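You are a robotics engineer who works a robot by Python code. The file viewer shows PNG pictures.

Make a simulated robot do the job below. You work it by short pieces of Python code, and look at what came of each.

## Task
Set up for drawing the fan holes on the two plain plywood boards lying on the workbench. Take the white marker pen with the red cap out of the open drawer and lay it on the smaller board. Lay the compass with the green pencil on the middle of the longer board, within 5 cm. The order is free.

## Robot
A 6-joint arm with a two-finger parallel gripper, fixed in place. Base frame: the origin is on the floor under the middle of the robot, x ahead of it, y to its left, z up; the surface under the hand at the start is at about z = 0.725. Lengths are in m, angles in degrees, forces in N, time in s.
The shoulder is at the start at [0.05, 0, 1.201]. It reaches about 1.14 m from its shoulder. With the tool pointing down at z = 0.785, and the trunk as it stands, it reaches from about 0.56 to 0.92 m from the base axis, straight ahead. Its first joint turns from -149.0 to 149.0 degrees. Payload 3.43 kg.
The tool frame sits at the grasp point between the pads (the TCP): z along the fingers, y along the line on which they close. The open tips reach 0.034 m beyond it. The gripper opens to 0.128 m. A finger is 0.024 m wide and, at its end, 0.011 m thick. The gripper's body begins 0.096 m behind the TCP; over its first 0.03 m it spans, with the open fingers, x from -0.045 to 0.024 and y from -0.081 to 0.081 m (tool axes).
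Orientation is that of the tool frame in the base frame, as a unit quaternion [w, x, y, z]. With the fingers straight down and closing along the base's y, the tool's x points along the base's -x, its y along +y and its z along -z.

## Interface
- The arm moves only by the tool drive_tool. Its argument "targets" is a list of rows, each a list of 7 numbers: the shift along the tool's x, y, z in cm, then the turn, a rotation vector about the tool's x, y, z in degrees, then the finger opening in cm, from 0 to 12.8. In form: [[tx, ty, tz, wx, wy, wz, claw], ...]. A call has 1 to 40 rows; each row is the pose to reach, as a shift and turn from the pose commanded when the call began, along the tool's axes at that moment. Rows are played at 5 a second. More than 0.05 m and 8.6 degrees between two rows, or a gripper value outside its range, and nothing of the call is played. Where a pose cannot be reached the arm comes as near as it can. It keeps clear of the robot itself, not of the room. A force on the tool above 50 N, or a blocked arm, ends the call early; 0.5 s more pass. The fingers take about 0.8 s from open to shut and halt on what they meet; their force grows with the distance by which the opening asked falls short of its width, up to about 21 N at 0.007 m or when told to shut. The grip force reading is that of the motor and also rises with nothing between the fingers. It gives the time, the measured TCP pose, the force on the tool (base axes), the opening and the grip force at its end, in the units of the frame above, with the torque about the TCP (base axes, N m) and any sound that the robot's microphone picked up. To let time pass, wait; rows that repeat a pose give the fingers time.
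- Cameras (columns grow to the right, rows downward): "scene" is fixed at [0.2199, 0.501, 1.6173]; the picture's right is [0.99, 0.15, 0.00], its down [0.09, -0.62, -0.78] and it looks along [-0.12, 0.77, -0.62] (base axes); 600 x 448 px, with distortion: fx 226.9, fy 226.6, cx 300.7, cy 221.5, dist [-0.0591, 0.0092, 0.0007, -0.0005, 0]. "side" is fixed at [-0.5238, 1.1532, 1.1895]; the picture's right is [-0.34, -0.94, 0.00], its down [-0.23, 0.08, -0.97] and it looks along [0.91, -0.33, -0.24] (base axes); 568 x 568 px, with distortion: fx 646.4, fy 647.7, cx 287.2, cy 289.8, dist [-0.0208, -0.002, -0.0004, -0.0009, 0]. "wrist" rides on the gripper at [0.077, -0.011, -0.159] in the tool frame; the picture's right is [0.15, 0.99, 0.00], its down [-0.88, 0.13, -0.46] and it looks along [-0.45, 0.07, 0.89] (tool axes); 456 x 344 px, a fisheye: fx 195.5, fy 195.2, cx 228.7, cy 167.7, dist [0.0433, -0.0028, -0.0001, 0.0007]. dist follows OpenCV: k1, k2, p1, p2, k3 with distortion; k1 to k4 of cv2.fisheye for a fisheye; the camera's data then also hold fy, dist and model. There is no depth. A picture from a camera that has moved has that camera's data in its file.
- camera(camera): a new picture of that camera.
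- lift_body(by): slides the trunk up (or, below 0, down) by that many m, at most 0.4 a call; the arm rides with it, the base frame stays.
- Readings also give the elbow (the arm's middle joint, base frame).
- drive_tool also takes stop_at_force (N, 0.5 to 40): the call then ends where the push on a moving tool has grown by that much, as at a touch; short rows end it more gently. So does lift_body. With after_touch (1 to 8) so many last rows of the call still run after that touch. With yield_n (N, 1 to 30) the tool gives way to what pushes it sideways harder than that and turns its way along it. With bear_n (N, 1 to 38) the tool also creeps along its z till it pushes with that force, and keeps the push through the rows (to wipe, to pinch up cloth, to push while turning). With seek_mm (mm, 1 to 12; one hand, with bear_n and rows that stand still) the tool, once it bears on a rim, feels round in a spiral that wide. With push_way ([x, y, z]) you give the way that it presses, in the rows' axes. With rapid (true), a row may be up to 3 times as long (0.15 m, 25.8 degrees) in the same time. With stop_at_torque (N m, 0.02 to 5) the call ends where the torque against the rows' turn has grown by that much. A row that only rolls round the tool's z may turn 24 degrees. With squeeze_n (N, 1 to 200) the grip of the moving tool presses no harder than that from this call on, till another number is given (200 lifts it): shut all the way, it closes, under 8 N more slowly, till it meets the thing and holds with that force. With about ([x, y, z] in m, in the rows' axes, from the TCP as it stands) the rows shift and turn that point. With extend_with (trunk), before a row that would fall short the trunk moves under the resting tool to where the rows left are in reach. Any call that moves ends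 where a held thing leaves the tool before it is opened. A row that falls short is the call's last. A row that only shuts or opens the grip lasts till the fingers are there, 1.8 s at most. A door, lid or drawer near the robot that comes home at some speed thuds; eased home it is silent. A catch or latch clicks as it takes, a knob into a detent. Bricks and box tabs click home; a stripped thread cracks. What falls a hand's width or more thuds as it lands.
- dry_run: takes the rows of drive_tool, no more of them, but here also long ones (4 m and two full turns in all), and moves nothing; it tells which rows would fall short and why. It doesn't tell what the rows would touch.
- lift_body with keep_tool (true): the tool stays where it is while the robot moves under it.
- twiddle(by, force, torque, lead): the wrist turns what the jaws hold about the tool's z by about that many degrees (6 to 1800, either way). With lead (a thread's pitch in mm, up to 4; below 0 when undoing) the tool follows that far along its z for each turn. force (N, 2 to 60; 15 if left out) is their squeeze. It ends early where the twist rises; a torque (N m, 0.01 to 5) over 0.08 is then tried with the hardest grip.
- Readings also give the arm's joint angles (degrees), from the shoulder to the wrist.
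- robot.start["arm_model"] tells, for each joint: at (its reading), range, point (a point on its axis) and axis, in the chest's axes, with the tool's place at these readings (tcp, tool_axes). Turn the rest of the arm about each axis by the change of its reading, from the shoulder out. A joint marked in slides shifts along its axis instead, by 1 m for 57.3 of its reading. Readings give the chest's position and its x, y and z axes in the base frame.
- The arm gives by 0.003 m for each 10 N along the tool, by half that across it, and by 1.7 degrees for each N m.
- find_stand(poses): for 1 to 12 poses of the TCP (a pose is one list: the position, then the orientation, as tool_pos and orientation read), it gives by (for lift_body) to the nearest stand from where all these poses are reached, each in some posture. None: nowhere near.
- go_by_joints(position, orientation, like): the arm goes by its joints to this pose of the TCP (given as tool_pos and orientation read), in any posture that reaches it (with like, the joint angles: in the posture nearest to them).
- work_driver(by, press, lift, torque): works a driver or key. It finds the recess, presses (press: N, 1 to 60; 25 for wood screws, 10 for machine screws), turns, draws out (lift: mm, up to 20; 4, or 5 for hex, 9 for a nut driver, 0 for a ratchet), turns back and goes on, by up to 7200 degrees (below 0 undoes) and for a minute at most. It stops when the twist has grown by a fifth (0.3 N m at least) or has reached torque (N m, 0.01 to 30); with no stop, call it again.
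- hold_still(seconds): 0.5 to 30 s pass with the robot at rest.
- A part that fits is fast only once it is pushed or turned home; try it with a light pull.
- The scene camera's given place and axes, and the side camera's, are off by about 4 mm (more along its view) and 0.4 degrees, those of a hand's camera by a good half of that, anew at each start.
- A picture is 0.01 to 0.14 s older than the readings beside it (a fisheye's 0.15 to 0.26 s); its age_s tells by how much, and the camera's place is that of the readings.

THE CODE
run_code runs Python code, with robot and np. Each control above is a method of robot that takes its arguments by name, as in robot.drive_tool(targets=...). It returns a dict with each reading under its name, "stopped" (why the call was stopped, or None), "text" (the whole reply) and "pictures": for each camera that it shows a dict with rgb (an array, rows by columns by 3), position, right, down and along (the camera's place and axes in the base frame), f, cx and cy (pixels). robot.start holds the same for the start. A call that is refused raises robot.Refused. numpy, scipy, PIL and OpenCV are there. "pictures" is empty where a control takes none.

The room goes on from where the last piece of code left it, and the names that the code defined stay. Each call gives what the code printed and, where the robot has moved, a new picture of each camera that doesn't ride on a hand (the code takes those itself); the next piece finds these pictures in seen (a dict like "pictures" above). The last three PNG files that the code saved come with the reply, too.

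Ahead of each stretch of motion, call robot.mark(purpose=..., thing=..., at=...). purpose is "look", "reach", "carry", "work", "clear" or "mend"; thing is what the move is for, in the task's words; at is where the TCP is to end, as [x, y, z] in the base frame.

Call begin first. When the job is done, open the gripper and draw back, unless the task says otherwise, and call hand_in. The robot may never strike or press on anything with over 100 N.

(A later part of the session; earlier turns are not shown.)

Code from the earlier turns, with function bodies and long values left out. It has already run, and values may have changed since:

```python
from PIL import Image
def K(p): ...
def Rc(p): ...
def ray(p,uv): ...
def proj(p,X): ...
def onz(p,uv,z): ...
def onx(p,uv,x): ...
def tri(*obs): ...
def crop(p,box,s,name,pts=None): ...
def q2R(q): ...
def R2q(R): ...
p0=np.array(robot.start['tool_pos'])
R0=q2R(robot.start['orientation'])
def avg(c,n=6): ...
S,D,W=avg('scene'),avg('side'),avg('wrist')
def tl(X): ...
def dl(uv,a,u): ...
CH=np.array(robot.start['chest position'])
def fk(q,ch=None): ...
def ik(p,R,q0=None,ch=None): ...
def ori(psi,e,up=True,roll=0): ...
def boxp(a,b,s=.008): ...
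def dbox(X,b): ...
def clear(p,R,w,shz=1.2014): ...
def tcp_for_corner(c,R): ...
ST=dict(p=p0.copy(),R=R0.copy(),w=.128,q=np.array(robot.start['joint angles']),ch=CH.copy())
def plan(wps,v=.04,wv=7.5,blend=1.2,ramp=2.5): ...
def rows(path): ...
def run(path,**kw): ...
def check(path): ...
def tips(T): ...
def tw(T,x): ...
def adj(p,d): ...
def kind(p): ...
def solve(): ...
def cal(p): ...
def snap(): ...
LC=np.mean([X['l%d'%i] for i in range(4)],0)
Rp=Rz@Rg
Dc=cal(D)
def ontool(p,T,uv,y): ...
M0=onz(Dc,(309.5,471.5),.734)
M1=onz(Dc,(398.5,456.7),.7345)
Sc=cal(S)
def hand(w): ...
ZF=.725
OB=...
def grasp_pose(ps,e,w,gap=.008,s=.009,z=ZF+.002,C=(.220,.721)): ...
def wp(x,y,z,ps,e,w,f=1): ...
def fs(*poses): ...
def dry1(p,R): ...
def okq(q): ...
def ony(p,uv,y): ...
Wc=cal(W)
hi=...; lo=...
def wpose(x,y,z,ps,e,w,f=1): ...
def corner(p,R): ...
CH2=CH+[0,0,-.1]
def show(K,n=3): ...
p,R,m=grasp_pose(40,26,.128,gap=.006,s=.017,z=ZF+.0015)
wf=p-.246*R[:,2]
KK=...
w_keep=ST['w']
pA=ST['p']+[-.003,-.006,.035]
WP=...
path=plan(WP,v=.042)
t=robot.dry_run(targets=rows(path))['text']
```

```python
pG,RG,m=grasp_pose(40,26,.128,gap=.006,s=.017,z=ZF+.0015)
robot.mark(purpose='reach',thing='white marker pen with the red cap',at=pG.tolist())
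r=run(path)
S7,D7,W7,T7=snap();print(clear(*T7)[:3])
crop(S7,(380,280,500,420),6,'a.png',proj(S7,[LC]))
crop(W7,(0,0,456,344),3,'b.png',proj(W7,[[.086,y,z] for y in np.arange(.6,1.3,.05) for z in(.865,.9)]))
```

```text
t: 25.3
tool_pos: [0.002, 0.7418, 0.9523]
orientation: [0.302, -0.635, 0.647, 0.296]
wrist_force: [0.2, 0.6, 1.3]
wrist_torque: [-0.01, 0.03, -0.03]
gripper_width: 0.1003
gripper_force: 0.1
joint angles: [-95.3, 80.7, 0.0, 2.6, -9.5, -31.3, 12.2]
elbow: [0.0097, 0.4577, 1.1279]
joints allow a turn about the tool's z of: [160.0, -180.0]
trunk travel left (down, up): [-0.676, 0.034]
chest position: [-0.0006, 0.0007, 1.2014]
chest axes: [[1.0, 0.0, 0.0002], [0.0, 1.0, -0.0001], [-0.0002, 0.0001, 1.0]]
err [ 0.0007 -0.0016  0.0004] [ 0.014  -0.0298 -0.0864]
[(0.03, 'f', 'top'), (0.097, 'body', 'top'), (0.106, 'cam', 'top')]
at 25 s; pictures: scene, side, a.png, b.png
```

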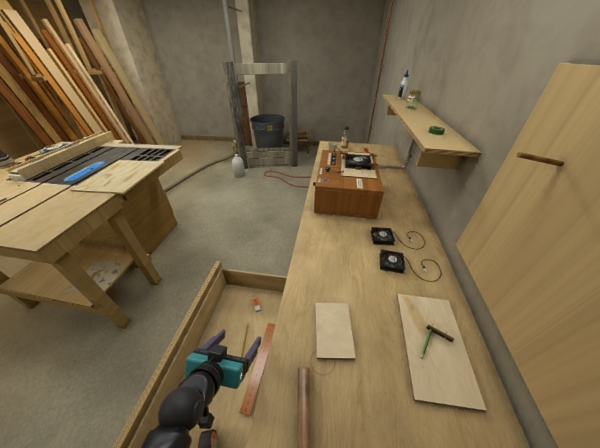

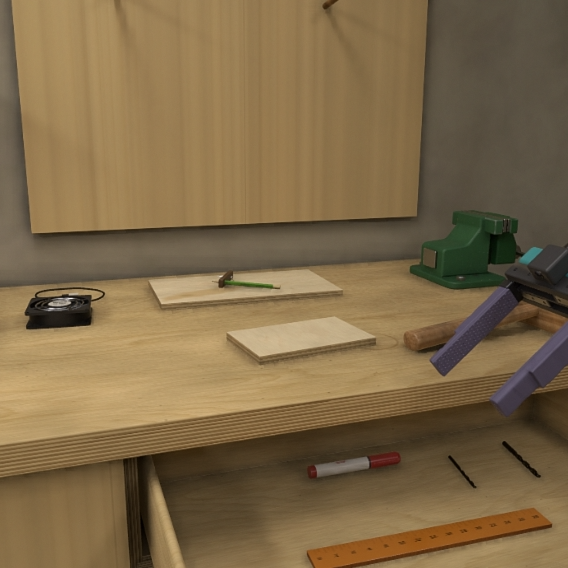

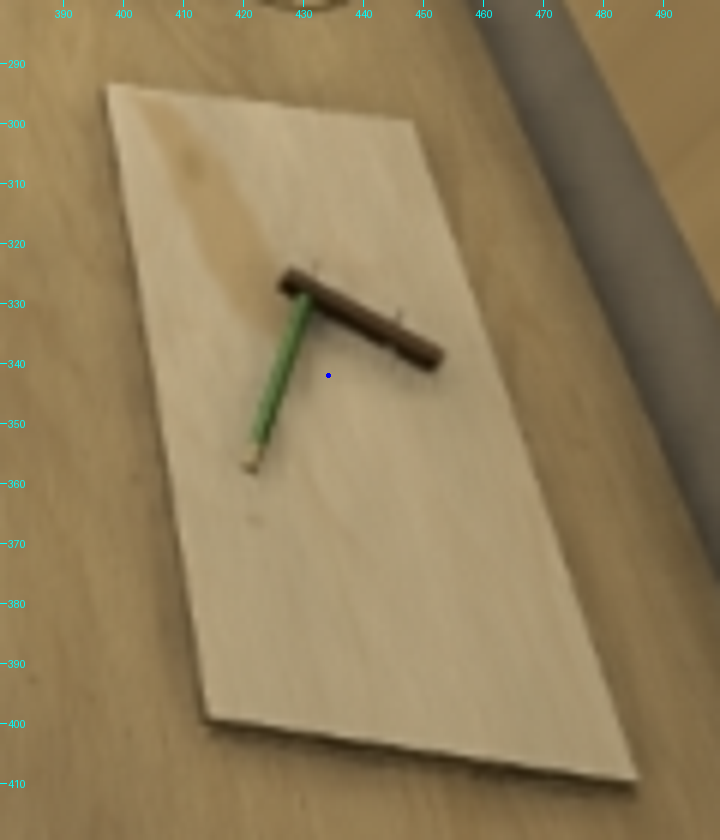

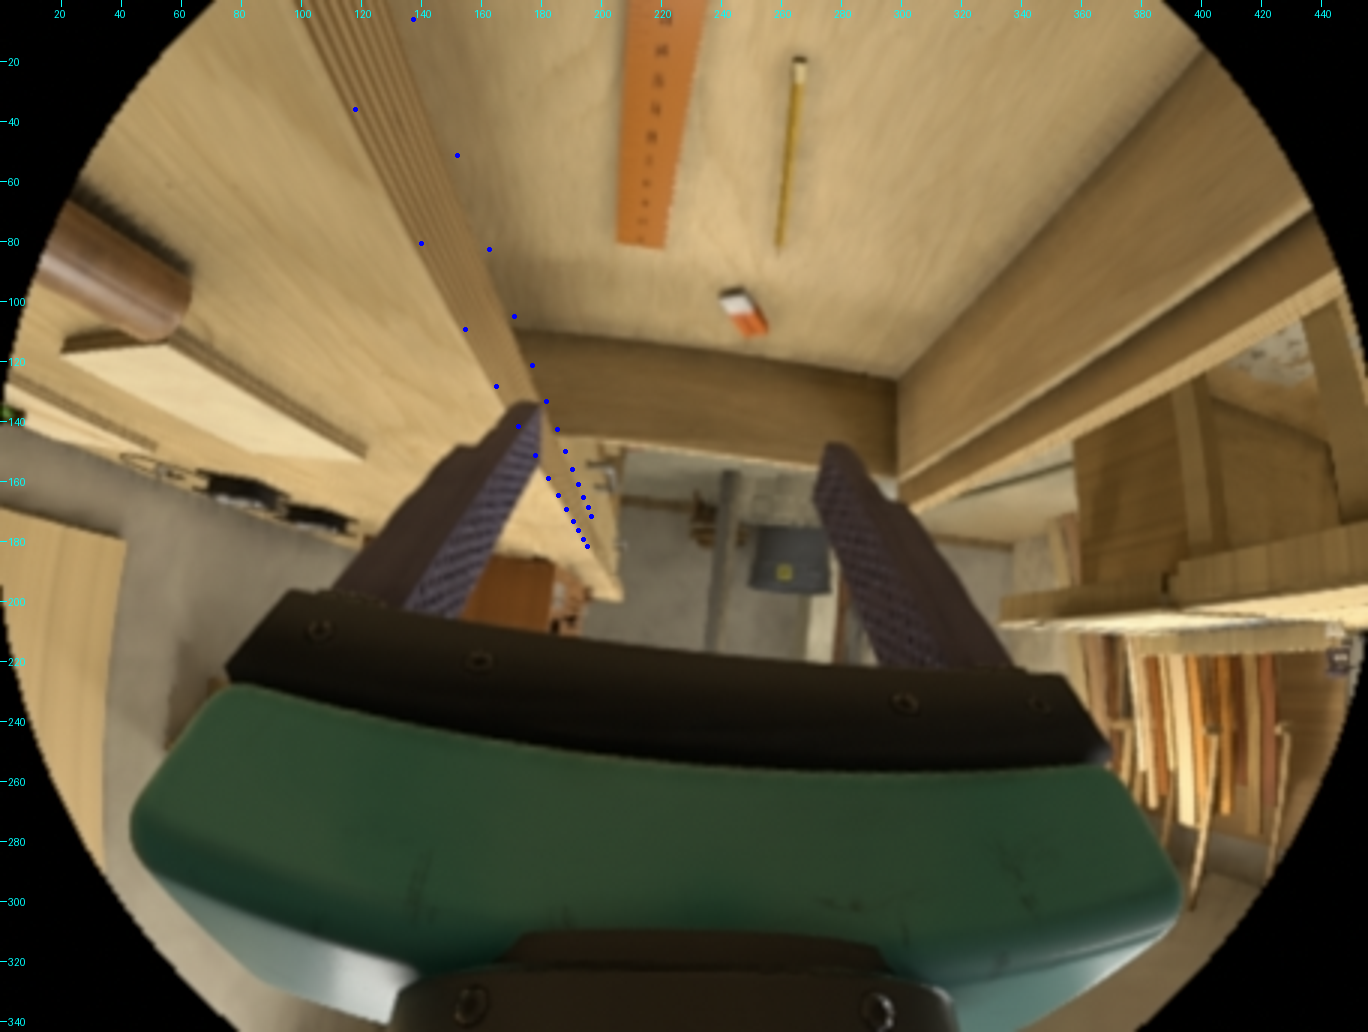

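```python
def sync(r):
    ST['mp']=np.array(r['tool_pos']);ST['mR']=q2R(r['orientation']);ST['q']=np.array(r['joint angles']);ST['ch']=np.array(r['chest position']);ST['mw']=r['gripper_width']
r=robot.lift_body(by=-.1);print(r['text']);sync(r)
ST['p']=ST['p']+[0,0,-.1]
S8,D8,W8,T8=snap()
crop(W8,(0,0,456,344),3,'b.png',proj(W8,[[.088,y,z] for y in np.arange(.6,1.3,.05) for z in(.865,.9)]+[M0,M1]))
OB['top']=([.087,.35,.865],[.8,2.5,.9])
WP=[wpose(-.001,.55,.93,89,36,.1),wpose(0,.545,.897,85,31,.1),wpose(.001,.54,.877,75,27.3,.105),wpose(.002,.537,.869,68,25.7,.11)]
path=plan(WP,v=.02,wv=4);check(path)
```

```text
t: 27.1
tool_pos: [0.0004, 0.7441, 0.8521]
orientation: [0.302, -0.635, 0.647, 0.296]
wrist_force: [0.2, 0.1, 0.0]
wrist_torque: [-0.01, 0.02, 0.02]
gripper_width: 0.1003
gripper_force: 0.1
joint angles: [-95.3, 80.8, 0.0, 2.6, -9.5, -31.4, 12.2]
elbow: [0.007, 0.4592, 1.0274]
trunk travel left (down, up): [-0.576, 0.134]
chest position: [-0.0012, 0.0011, 1.1006]
chest axes: [[1.0, 0.0, 0.0002], [0.0, 1.0, -0.0001], [-0.0002, 0.0001, 1.0]]
[0.001 0.744 0.848] 0.1 [-95.3  80.2   0.    2.5  -9.5 -30.5  12.2] [(0.019, 'f', 'top'), (0.021, 'body', 'top')]
[0.002 0.745 0.836] 0.1 [-95.3  78.8   0.    2.6 -10.3 -28.4  13. ] [(0.019, 'f', 'top'), (0.021, 'body', 'top')]
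[0.002 0.746 0.817] 0.1 [-95.2  76.5   0.    2.8 -11.7 -25.1  14.5] [(0.019, 'f', 'top'), (0.02, 'body', 'top')]
[0.003 0.748 0.798] 0.1 [-95.2  74.2  -0.    3.1 -14.  -21.6  16.8] [(0.019, 'f', 'top'), (0.02, 'body', 'top')]
[0.007 0.751 0.783] 0.1 [-95.2  72.    0.    3.3 -20.2 -17.9  23.5] [(0.016, 'cam', 'tape'), (0.017, 'body', 'top')]
[0.017 0.753 0.774] 0.1 [-95.2  70.2  -0.    3.5 -33.8 -15.   38. ] [(0.011, 'f', 'pencil'), (0.013, 'body', 'top')]
[0.029 0.754 0.769] 0.101 [-95.1  69.    0.    3.6 -49.8 -14.8  55.3] [(0.007, 'f', 'pencil'), (0.008, 'body', 'top')]
[0.044 0.752 0.766] 0.103 [-95.1  68.2  -0.    3.6 -62.2 -16.5  69.2] [(0.008, 'body', 'top'), (0.015, 'f', 'pencil')]
[0.058 0.75  0.764] 0.105 [-95.1  67.6   0.    3.7 -70.9 -19.1  79.5] [(0.008, 'f', 'ruler'), (0.013, 'body', 'top')]
[0.073 0.746 0.763] 0.108 [-95.   67.1   0.    3.7 -76.  -22.   86.1] [(0.007, 'f', 'ruler'), (0.016, 'body', 'top')]
[0.082 0.743 0.763] 0.109 [-95.   66.8  -0.    3.8 -78.2 -24.   89.2] [(0.006, 'f', 'ruler'), (0.018, 'body', 'top')]
[0.085 0.743 0.762] 0.11 [-95.   66.7  -0.    3.8 -78.8 -24.6  90.2] [(0.006, 'f', 'ruler'), (0.018, 'body', 'top')]
every row is in reach
at 27 s; pictures: scene, side, b.png
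```

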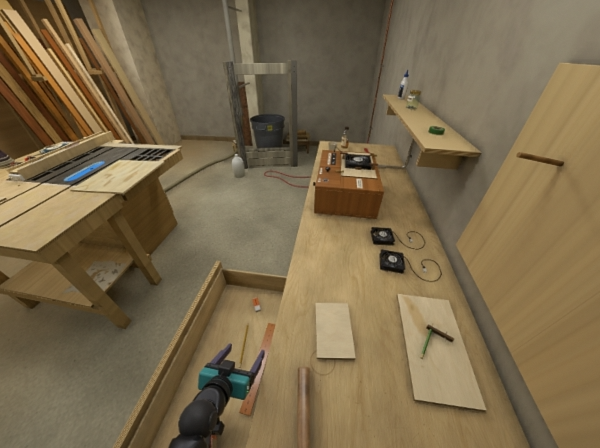

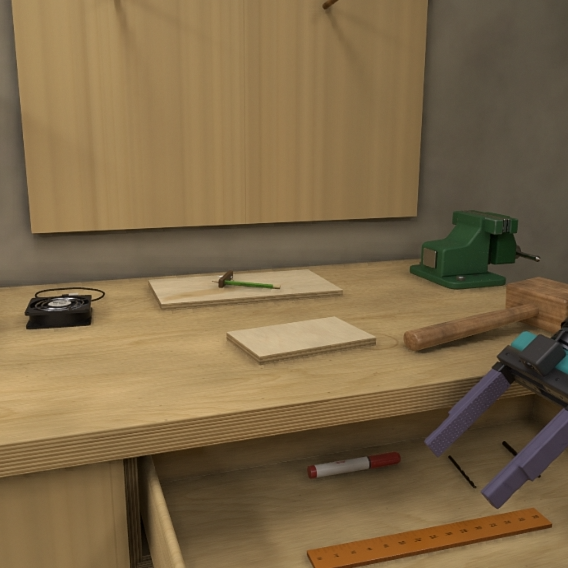

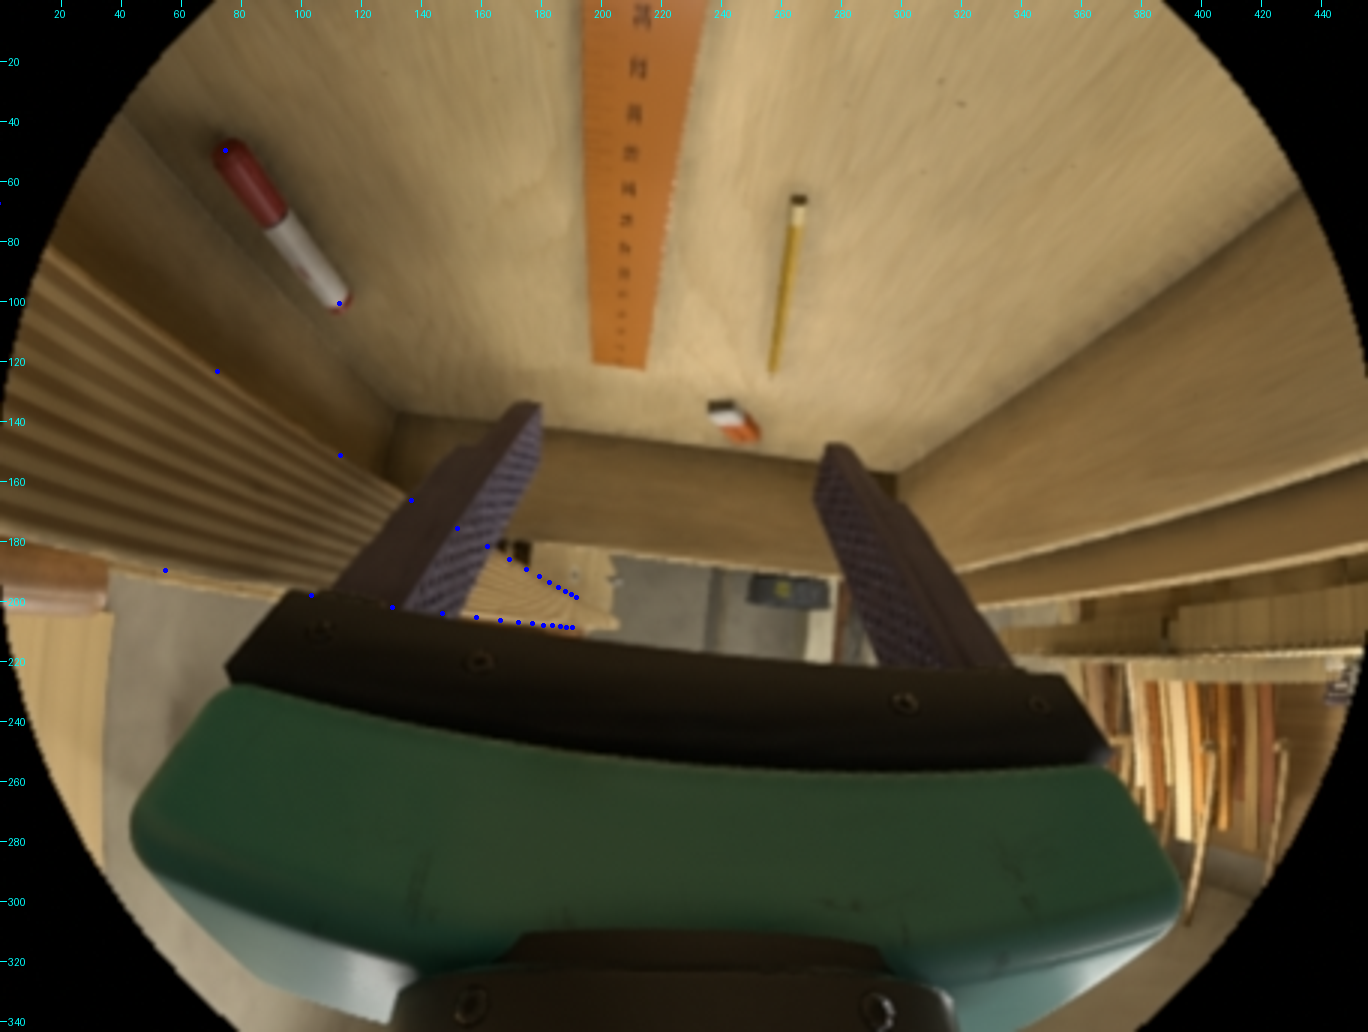

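```python
WP=[wpose(0,.55,.93,89.5,36,.1),wpose(0,.545,.897,86,30.6,.1),wpose(.001,.54,.877,76,26.8,.105),wpose(.002,.537,.869,68,25.2,.11)]
path=plan(WP,v=.018,wv=3.5);t=robot.dry_run(targets=rows(path))['text'];print(t,[clear(*x,ST['ch'][2])[0] for x in path]);assert 'every row' in t
r=run(path)
S9,D9,W9,T9=snap();print(clear(*T9,ST['ch'][2])[:4],tips(T9))
crop(W9,(0,0,456,344),3,'b.png',proj(W9,[[.088,y,z] for y in np.arange(.6,1.3,.05) for z in(.865,.9)]+[M0,M1]))
```

```text
every row is in reach [(0.019, 'f', 'top'), (0.019, 'f', 'top'), (0.019, 'f', 'top'), (0.019, 'f', 'top'), (0.018, 'cam', 'tape'), (0.016, 'cam', 'tape'), (0.012, 'f', 'pencil'), (0.009, 'body', 'top'), (0.008, 'body', 'top'), (0.011, 'body', 'top'), (0.009, 'f', 'ruler'), (0.009, 'f', 'ruler'), (0.009, 'f', 'ruler'), (0.008, 'f', 'ruler')]
t: 30.3
tool_pos: [0.0868, 0.7437, 0.7635]
orientation: [0.444, -0.471, 0.701, 0.3]
wrist_force: [0.2, 0.4, -0.2]
wrist_torque: [0.0, -0.03, 0.0]
gripper_width: 0.108
gripper_force: 0.0
joint angles: [-94.9, 66.7, 0.0, 3.8, -80.2, -24.4, 91.6]
elbow: [0.0118, 0.447, 0.9099]
joints allow a turn about the tool's z of: [80.0, -260.0]
trunk travel left (down, up): [-0.576, 0.134]
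chest position: [-0.0013, 0.0011, 1.1005]
chest axes: [[1.0, 0.0, 0.0003], [0.0, 1.0, -0.0001], [-0.0003, 0.0001, 1.0]]
err [ 0.0014  0.0003 -0.0008] [ 0.0408  0.1288 -0.1204]
[(0.008, 'f', 'ruler'), (0.018, 'body', 'top'), (0.02, 'box', 'top'), (0.022, 'cam', 'floor')] [[0.1503 0.7566 0.7597]
 [0.0503 0.7973 0.76  ]
 [0.1464 0.7472 0.738 ]
 [0.0464 0.7878 0.7383]]
at 30 s; pictures: scene, side, b.png
```

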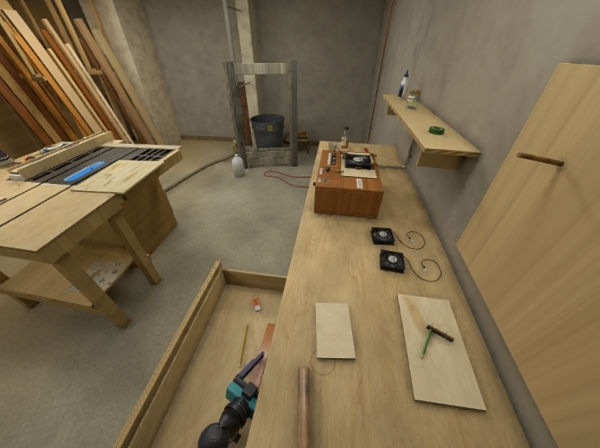

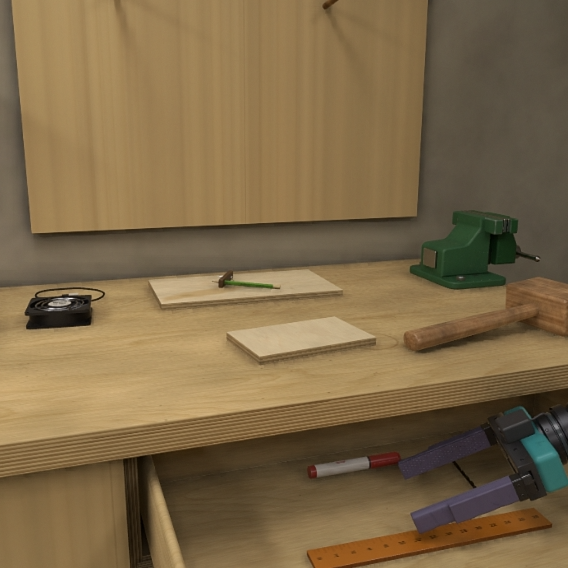

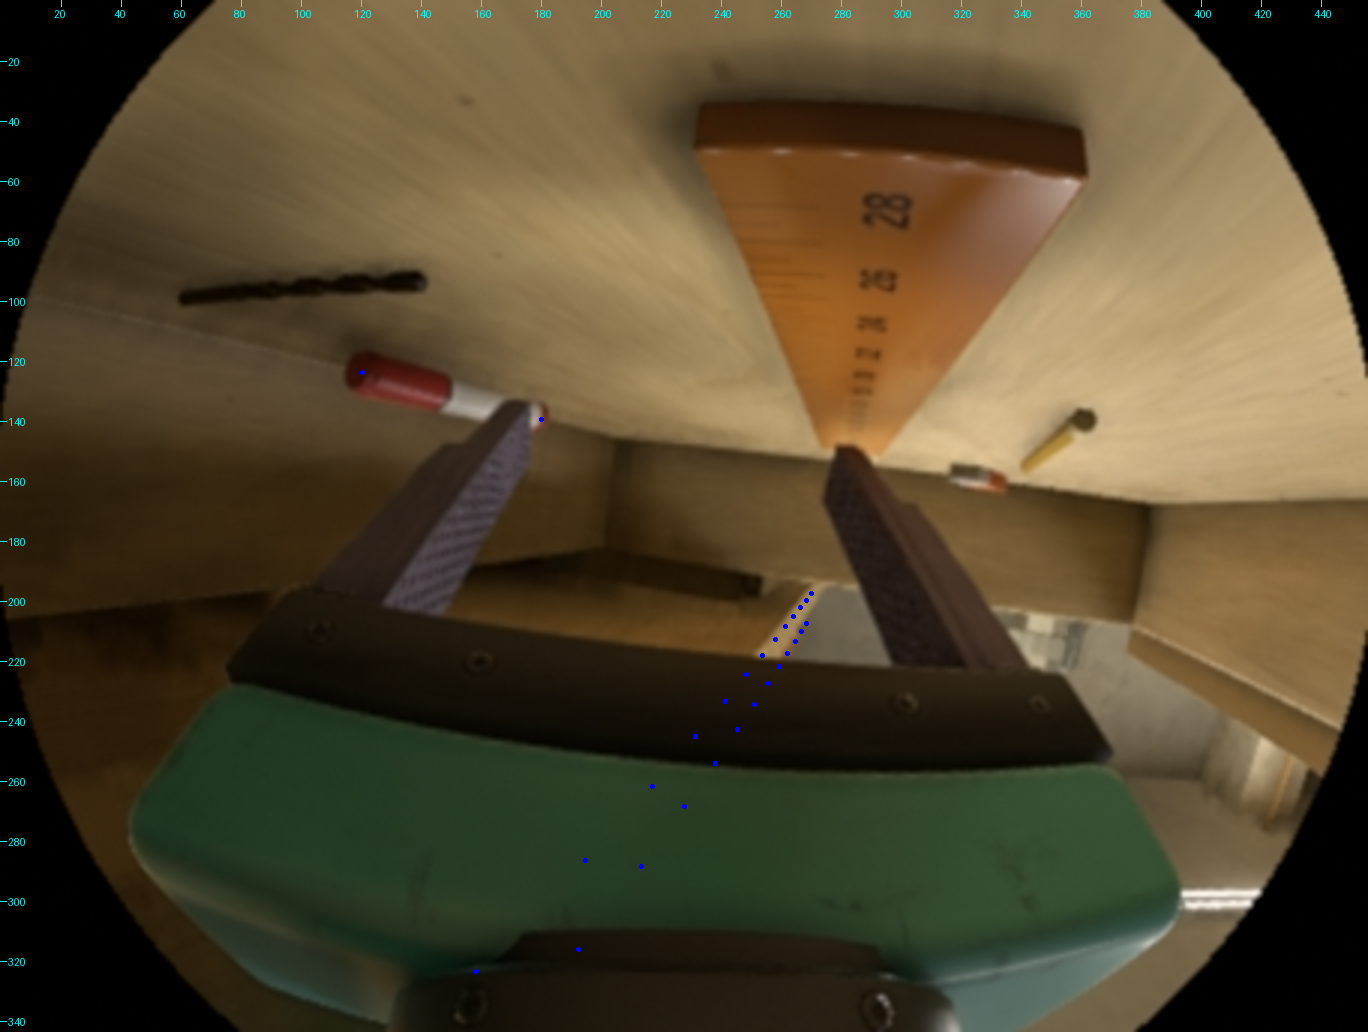

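```python
pG,RG,m=grasp_pose(40,26,.128,gap=.006,s=.018,z=ZF+.0025)
WP=[wpose(.003,.538,.865,57,25.7,.122),wpose(.004,.556,.863,48,26,.128),wpose(.006,.588,.862,42,26,.128),(pG,RG,.128)]
path=plan(WP,v=.008,wv=2);t=robot.dry_run(targets=rows(path))['text'];print(t,[clear(*x,ST['ch'][2])[0] for x in path]);assert 'every row' in t and min(clear(*x,ST['ch'][2])[0][0] for x in path)>=.003
r=run(path,stop_at_force=6)
Sa,Da,Wa,Ta=snap();print(clear(*Ta,ST['ch'][2])[:4],tips(Ta))
crop(Wa,(130,80,330,200),6,'b.png',proj(Wa,[M0,M1]))
crop(Da,(290,380,568,568),4,'a.png')
```

```text
every row is in reach [(0.008, 'f', 'ruler'), (0.008, 'f', 'ruler'), (0.007, 'f', 'ruler'), (0.005, 'f', 'ruler'), (0.004, 'f', 'ruler'), (0.008, 'f', 'marker'), (0.008, 'f', 'marker'), (0.007, 'f', 'marker'), (0.009, 'box', 'top'), (0.009, 'box', 'top'), (0.01, 'box', 'top'), (0.01, 'box', 'top'), (0.011, 'box', 'top'), (0.011, 'box', 'top'), (0.01, 'cam', 'ruler'), (0.01, 'cam', 'ruler'), (0.007, 'f', 'marker'), (0.005, 'f', 'marker'), (0.004, 'f', 'marker')]
t: 35.7
tool_pos: [0.1785, 0.7619, 0.754]
orientation: [0.497, -0.293, 0.796, 0.182]
wrist_force: [-0.8, -0.1, 1.1]
wrist_torque: [0.0, 0.04, 0.01]
gripper_width: 0.1261
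gripper_force: 0.1
joint angles: [-93.7, 68.8, 0.0, 8.3, -73.3, -48.8, 96.1]
elbow: [0.015, 0.5268, 0.8976]
joints allow a turn about the tool's z of: [70.0, -270.0]
trunk travel left (down, up): [-0.576, 0.134]
chest position: [-0.0013, 0.0011, 1.1005]
chest axes: [[1.0, 0.0, 0.0002], [0.0, 1.0, -0.0001], [-0.0002, 0.0001, 1.0]]
err [0.0014 0.0012 0.0008] [-0.1124  0.      0.3627]
[(0.003, 'f', 'marker'), (0.008, 'cyl', 'top'), (0.01, 'cam', 'ruler'), (0.011, 'box', 'top')] [[0.2466 0.737  0.7499]
 [0.165  0.8331 0.7497]
 [0.2386 0.7302 0.7284]
 [0.1569 0.8263 0.7282]]
at 36 s; pictures: scene, side, b.png, a.png
```

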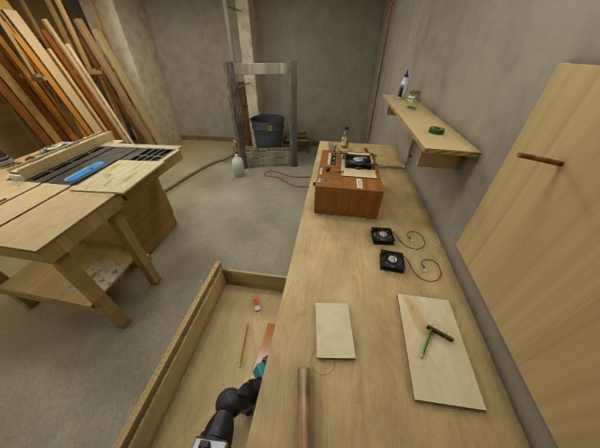

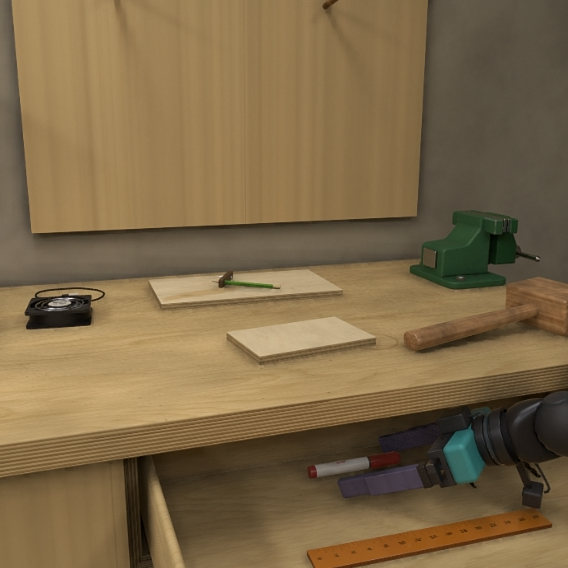

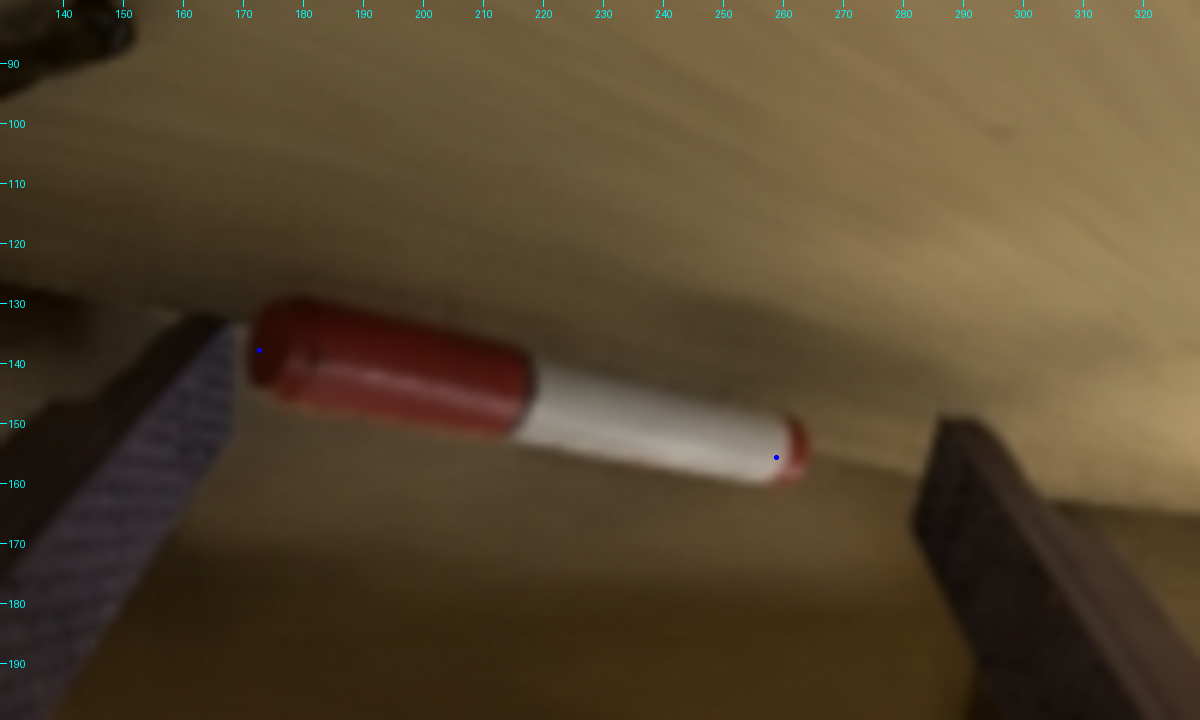

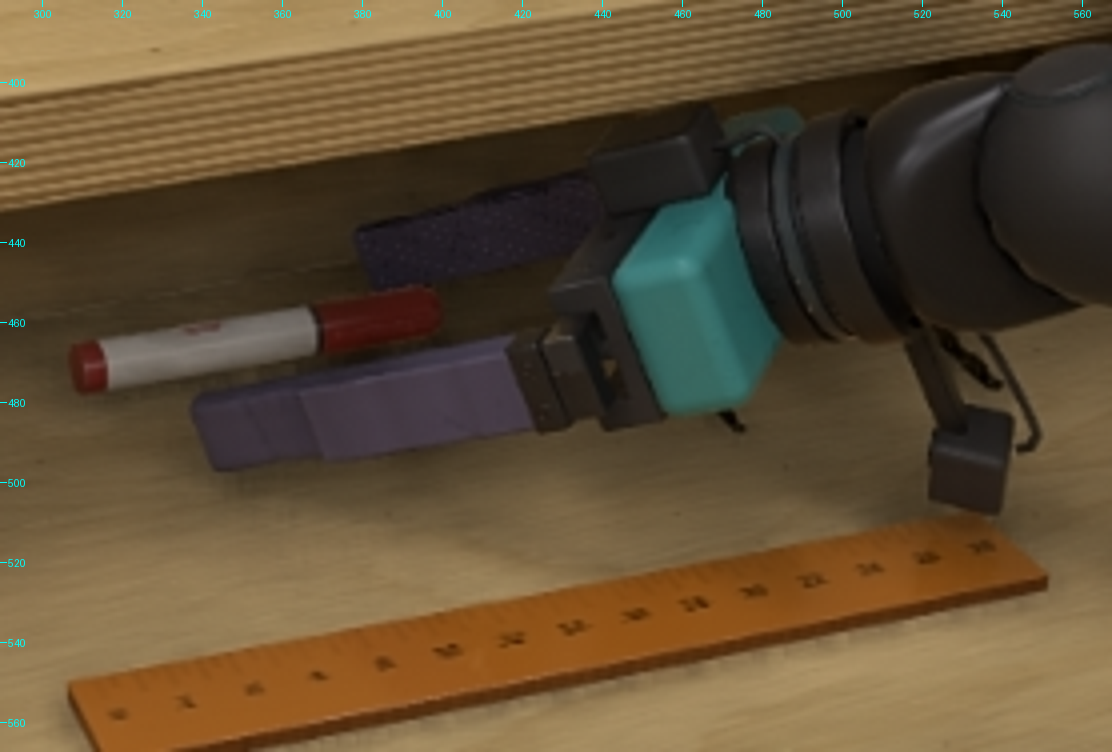

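```python
print(tri((Da,(398.5,456.7)),(Wa,(173.5,138))),tri((Da,(309.5,471.5)),(Wa,(261,154))))
def cpose(C,ps,w,s=.016,z=ZF+.0012,e=26):
    p,R,m=grasp_pose(ps,e,w,gap=0,s=s,z=z,C=C);return (p,R,w)
C0=np.array([.2175,.723]);C1=np.array([.152,.772])
WP=[cpose(C0+[.002,-.0025],40,.122)]+[cpose(C0+(C1-C0)*s,40+11*s,.118-.1*s) for s in (.25,.5,.75,1)]
path=plan(WP,v=.004,wv=1.1,ramp=1.5,blend=.5);check(path)
t=robot.dry_run(targets=rows(path))['text'];assert 'every row' in t
assert min(c[0] for x in path for c in clear(*x,ST['ch'][2]) if c[2]!='marker')>=.005
r=run(path+[(path[-1][0],path[-1][1],.008)],stop_at_force=8,squeeze_n=10)
Sb,Db,Wb,Tb=snap();print(tips(Tb))
crop(Wb,(130,80,330,200),6,'b.png')
crop(Db,(290,380,568,568),4,'a.png')
```

```text
(array([0.2104, 0.7213, 0.7346]), [np.float64(0.0002), np.float64(0.0002)]) (array([0.2139, 0.8565, 0.7329]), [np.float64(0.0018), np.float64(0.0018)])
[0.176 0.761 0.753] 0.126 [-93.9  68.8  -0.    8.3 -73.3 -49.3  96.4] [(0.002, 'f', 'marker'), (0.009, 'cam', 'ruler')]
[0.172 0.761 0.752] 0.12 [-94.2  68.7   0.    8.3 -73.4 -49.3  96.5] [(-0.002, 'f', 'marker'), (0.008, 'cam', 'ruler')]
[0.169 0.762 0.752] 0.109 [-94.3  68.7  -0.    8.2 -73.6 -48.6  96.3] [(-0.008, 'f', 'marker'), (0.008, 'cam', 'ruler')]
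[0.165 0.763 0.752] 0.099 [-94.5  68.6   0.    8.  -73.7 -47.8  96. ] [(-0.01, 'f', 'marker'), (0.008, 'cam', 'ruler')]
[0.161 0.763 0.752] 0.088 [-94.6  68.5  -0.    7.9 -73.9 -46.9  95.8] [(-0.01, 'f', 'marker'), (0.008, 'cam', 'ruler')]
[0.158 0.764 0.752] 0.079 [-94.6  68.5  -0.    7.8 -74.1 -46.   95.5] [(-0.01, 'f', 'marker'), (0.008, 'cam', 'ruler')]
[0.154 0.765 0.752] 0.069 [-94.7  68.4   0.    7.7 -74.3 -45.1  95.3] [(-0.006, 'f', 'marker'), (0.008, 'cam', 'ruler')]
[0.151 0.766 0.752] 0.059 [-94.7  68.3  -0.    7.6 -74.5 -44.1  95. ] [(-0.001, 'f', 'marker'), (0.008, 'cam', 'ruler')]
[0.148 0.767 0.752] 0.049 [-94.7  68.3   0.    7.5 -74.6 -43.1  94.7] [(0.005, 'f', 'marker'), (0.008, 'cam', 'ruler')]
[0.145 0.768 0.752] 0.04 [-94.7  68.2  -0.    7.4 -74.8 -42.2  94.4] [(0.008, 'cam', 'ruler'), (0.011, 'f', 'marker')]
[0.143 0.769 0.752] 0.03 [-94.7  68.2  -0.    7.3 -75.  -41.2  94.1] [(0.008, 'cam', 'ruler'), (0.013, 'box', 'top')]
[0.14  0.77  0.752] 0.021 [-94.7  68.1   0.    7.2 -75.1 -40.3  93.7] [(0.008, 'cam', 'ruler'), (0.013, 'box', 'top')]
[0.139 0.77  0.752] 0.018 [-94.7  68.1   0.    7.2 -75.2 -39.9  93.6] [(0.008, 'cam', 'ruler'), (0.013, 'box', 'top')]
every row is in reach
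t: 42.3
tool_pos: [0.1399, 0.7715, 0.751]
orientation: [0.479, -0.364, 0.765, 0.229]
wrist_force: [0.3, 1.3, 0.9]
wrist_torque: [0.02, 0.07, -0.03]
gripper_width: 0.0172
gripper_force: 9.7
joint angles: [-94.7, 68.0, 0.0, 7.3, -75.6, -40.0, 94.2]
elbow: [0.0088, 0.505, 0.896]
joints allow a turn about the tool's z of: [80.0, -260.0]
trunk travel left (down, up): [-0.576, 0.134]
chest position: [-0.0013, 0.001, 1.1006]
chest axes: [[1.0, 0.0, 0.0002], [0.0, 1.0, 0.0], [-0.0002, 0.0, 1.0]]
err [ 0.0007  0.0011 -0.0009] [ 0.1766 -0.0208 -0.0488]
[[0.1691 0.7939 0.747 ]
 [0.1558 0.8047 0.747 ]
 [0.1625 0.7858 0.7254]
 [0.1492 0.7966 0.7254]]
at 42 s; pictures: scene, side, b.png, a.png
```

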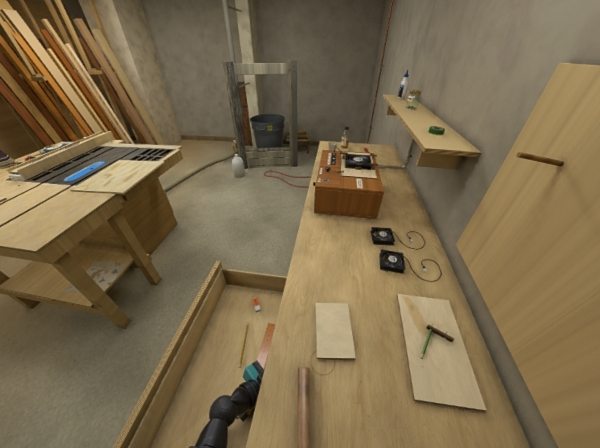

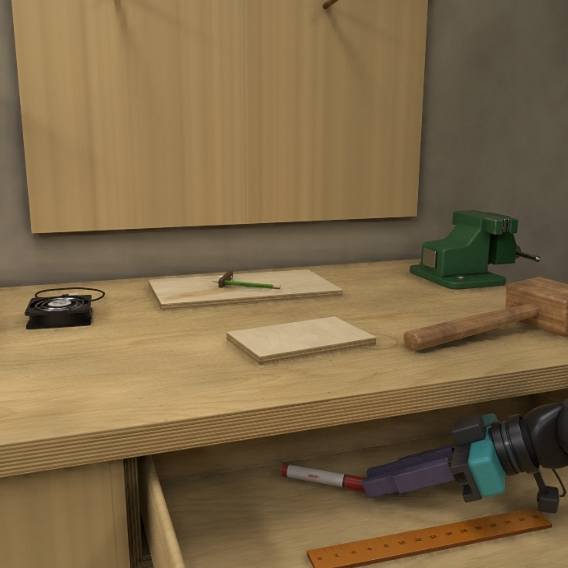

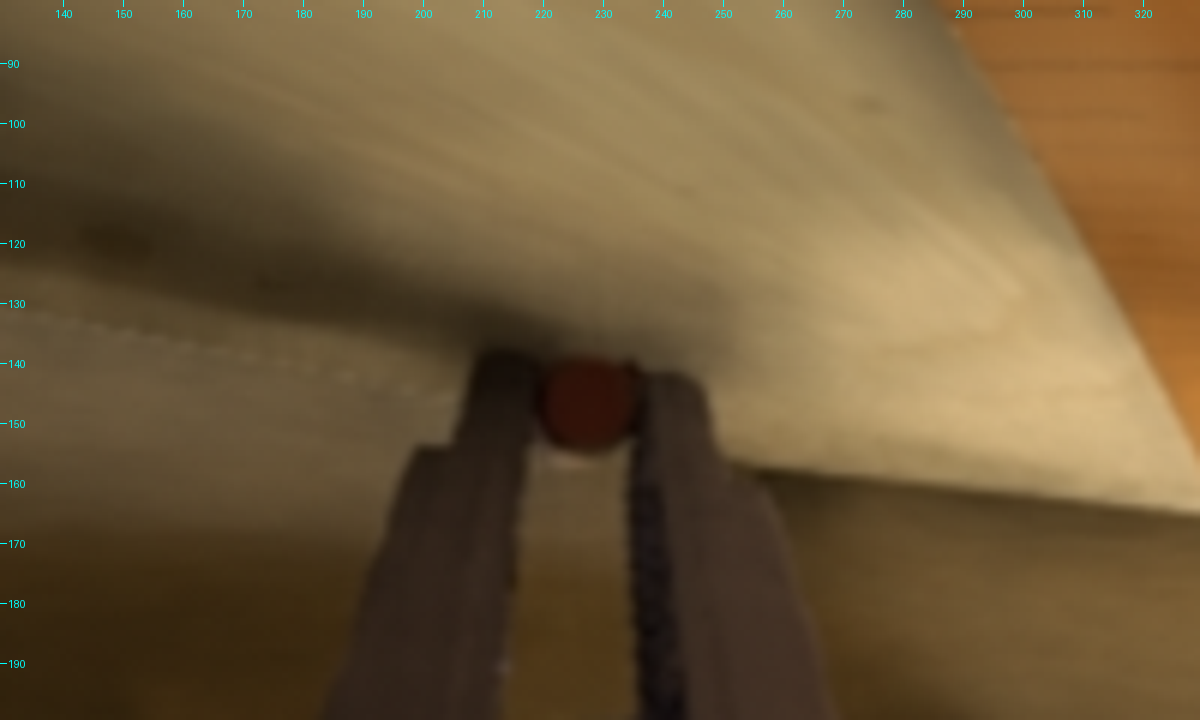

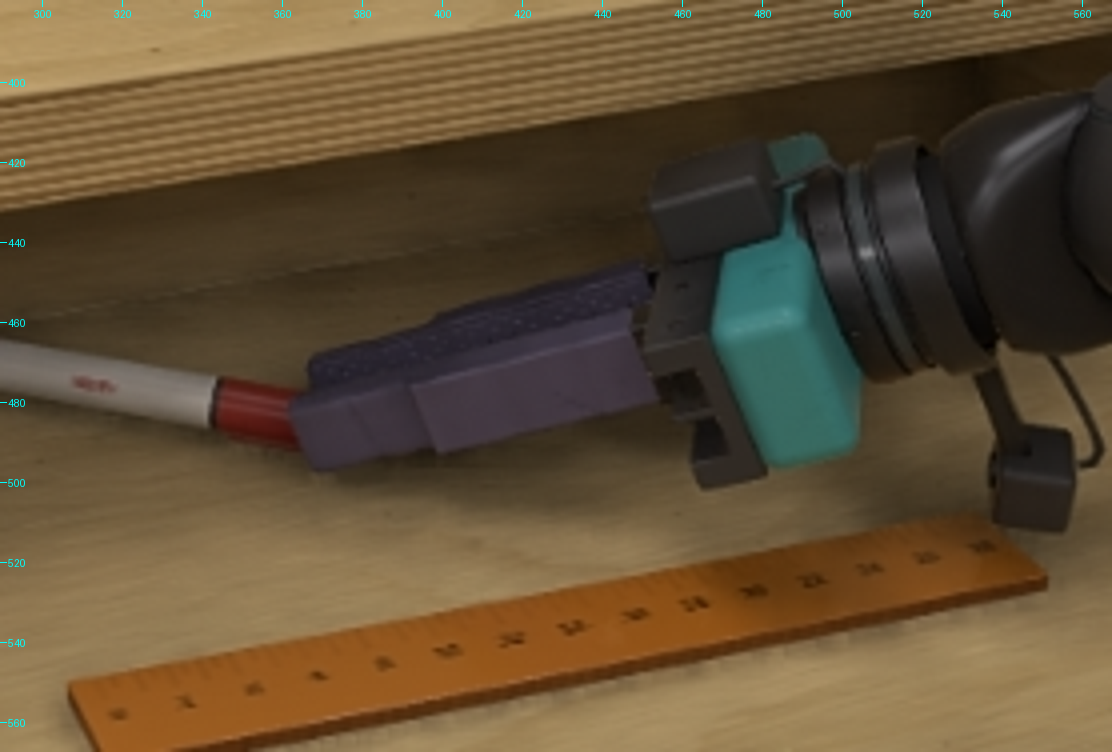

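```python
wr=ST['p']-.246*ST['R'][:,2];print(wr)
print('far end',onz(Db,(283,469),.734),'ring',onz(Db,(343,480),.734))
robot.mark(purpose='carry',thing='white marker pen with the red cap',at=[.24,.785,.939])
WP=[wpose(wr[0]-.001,wr[1],.863,52.5,25.6,.008,.5),wpose(-.003,wr[1],.868,66,25,.008)]
path=plan(WP,v=.009,wv=2.2,ramp=2);t=robot.dry_run(targets=rows(path))['text'];print(t,[clear(*x,ST['ch'][2])[0] for x in path]);assert 'every row' in t
r=run(path,squeeze_n=12)
Sd,Dd,Wd,Td=snap();print(tips(Td))
def pair(A,B,box,s,name):
    ims=[Image.fromarray(np.clip(p['rgb'].astype(float)*1.6,0,255).astype(np.uint8)).crop(box).resize(((box[2]-box[0])*s,(box[3]-box[1])*s),Image.BICUBIC) for p in (A,B)]
    im=Image.new('RGB',(ims[0].width*2,ims[0].height));im.paste(ims[0],(0,0));im.paste(ims[1],(ims[0].width,0));im.save(name)
pair(Wb,Wd,(200,125,256,175),11,'b.png')
ME=np.array([(onz(Db,uv,.734)-Tb[0])@Tb[1] for uv in [(283,469),(343,480)]]);print(ME)
crop(Db,(260,440,420,520),6,'a.png',proj(Db,Tb[0]+ME@Tb[1].T))
crop(Dd,(240,440,400,520),6,'c.png',proj(Dd,Td[0]+ME@Td[1].T))
```

```text
[0.     0.5986 0.8597]
far end [0.2335 0.8878 0.734 ] ring [0.1802 0.8216 0.734 ]
every row is in reach [(0.009, 'cam', 'ruler'), (0.01, 'cam', 'ruler'), (0.01, 'box', 'top'), (0.01, 'box', 'top'), (0.013, 'box', 'top'), (0.014, 'box', 'top'), (0.015, 'cam', 'ruler'), (0.016, 'cam', 'ruler'), (0.017, 'cam', 'ruler'), (0.017, 'cam', 'ruler')]
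t: 44.7
tool_pos: [0.0889, 0.8034, 0.7626]
orientation: [0.45, -0.459, 0.707, 0.295]
wrist_force: [0.3, 0.3, 0.2]
wrist_torque: [-0.02, 0.02, 0.0]
gripper_width: 0.0171
gripper_force: 12.3
joint angles: [-94.9, 68.7, 0.0, 7.1, -76.5, -26.6, 88.2]
elbow: [0.0071, 0.5072, 0.9002]
joints allow a turn about the tool's z of: [80.0, -260.0]
trunk travel left (down, up): [-0.576, 0.134]
chest position: [-0.0013, 0.0011, 1.1005]
chest axes: [[1.0, 0.0, 0.0003], [0.0, 1.0, -0.0001], [-0.0003, 0.0001, 1.0]]
err [ 0.0012  0.0011 -0.0014] [0.188  0.1692 0.1322]
[[0.1112 0.8328 0.7591]
 [0.0956 0.8397 0.7592]
 [0.1071 0.8236 0.7374]
 [0.0914 0.8305 0.7374]]
[[-0.0498  0.0006  0.1418]
 [-0.0127  0.0003  0.0653]]
at 45 s; pictures: scene, side, b.png, a.png, c.png
```

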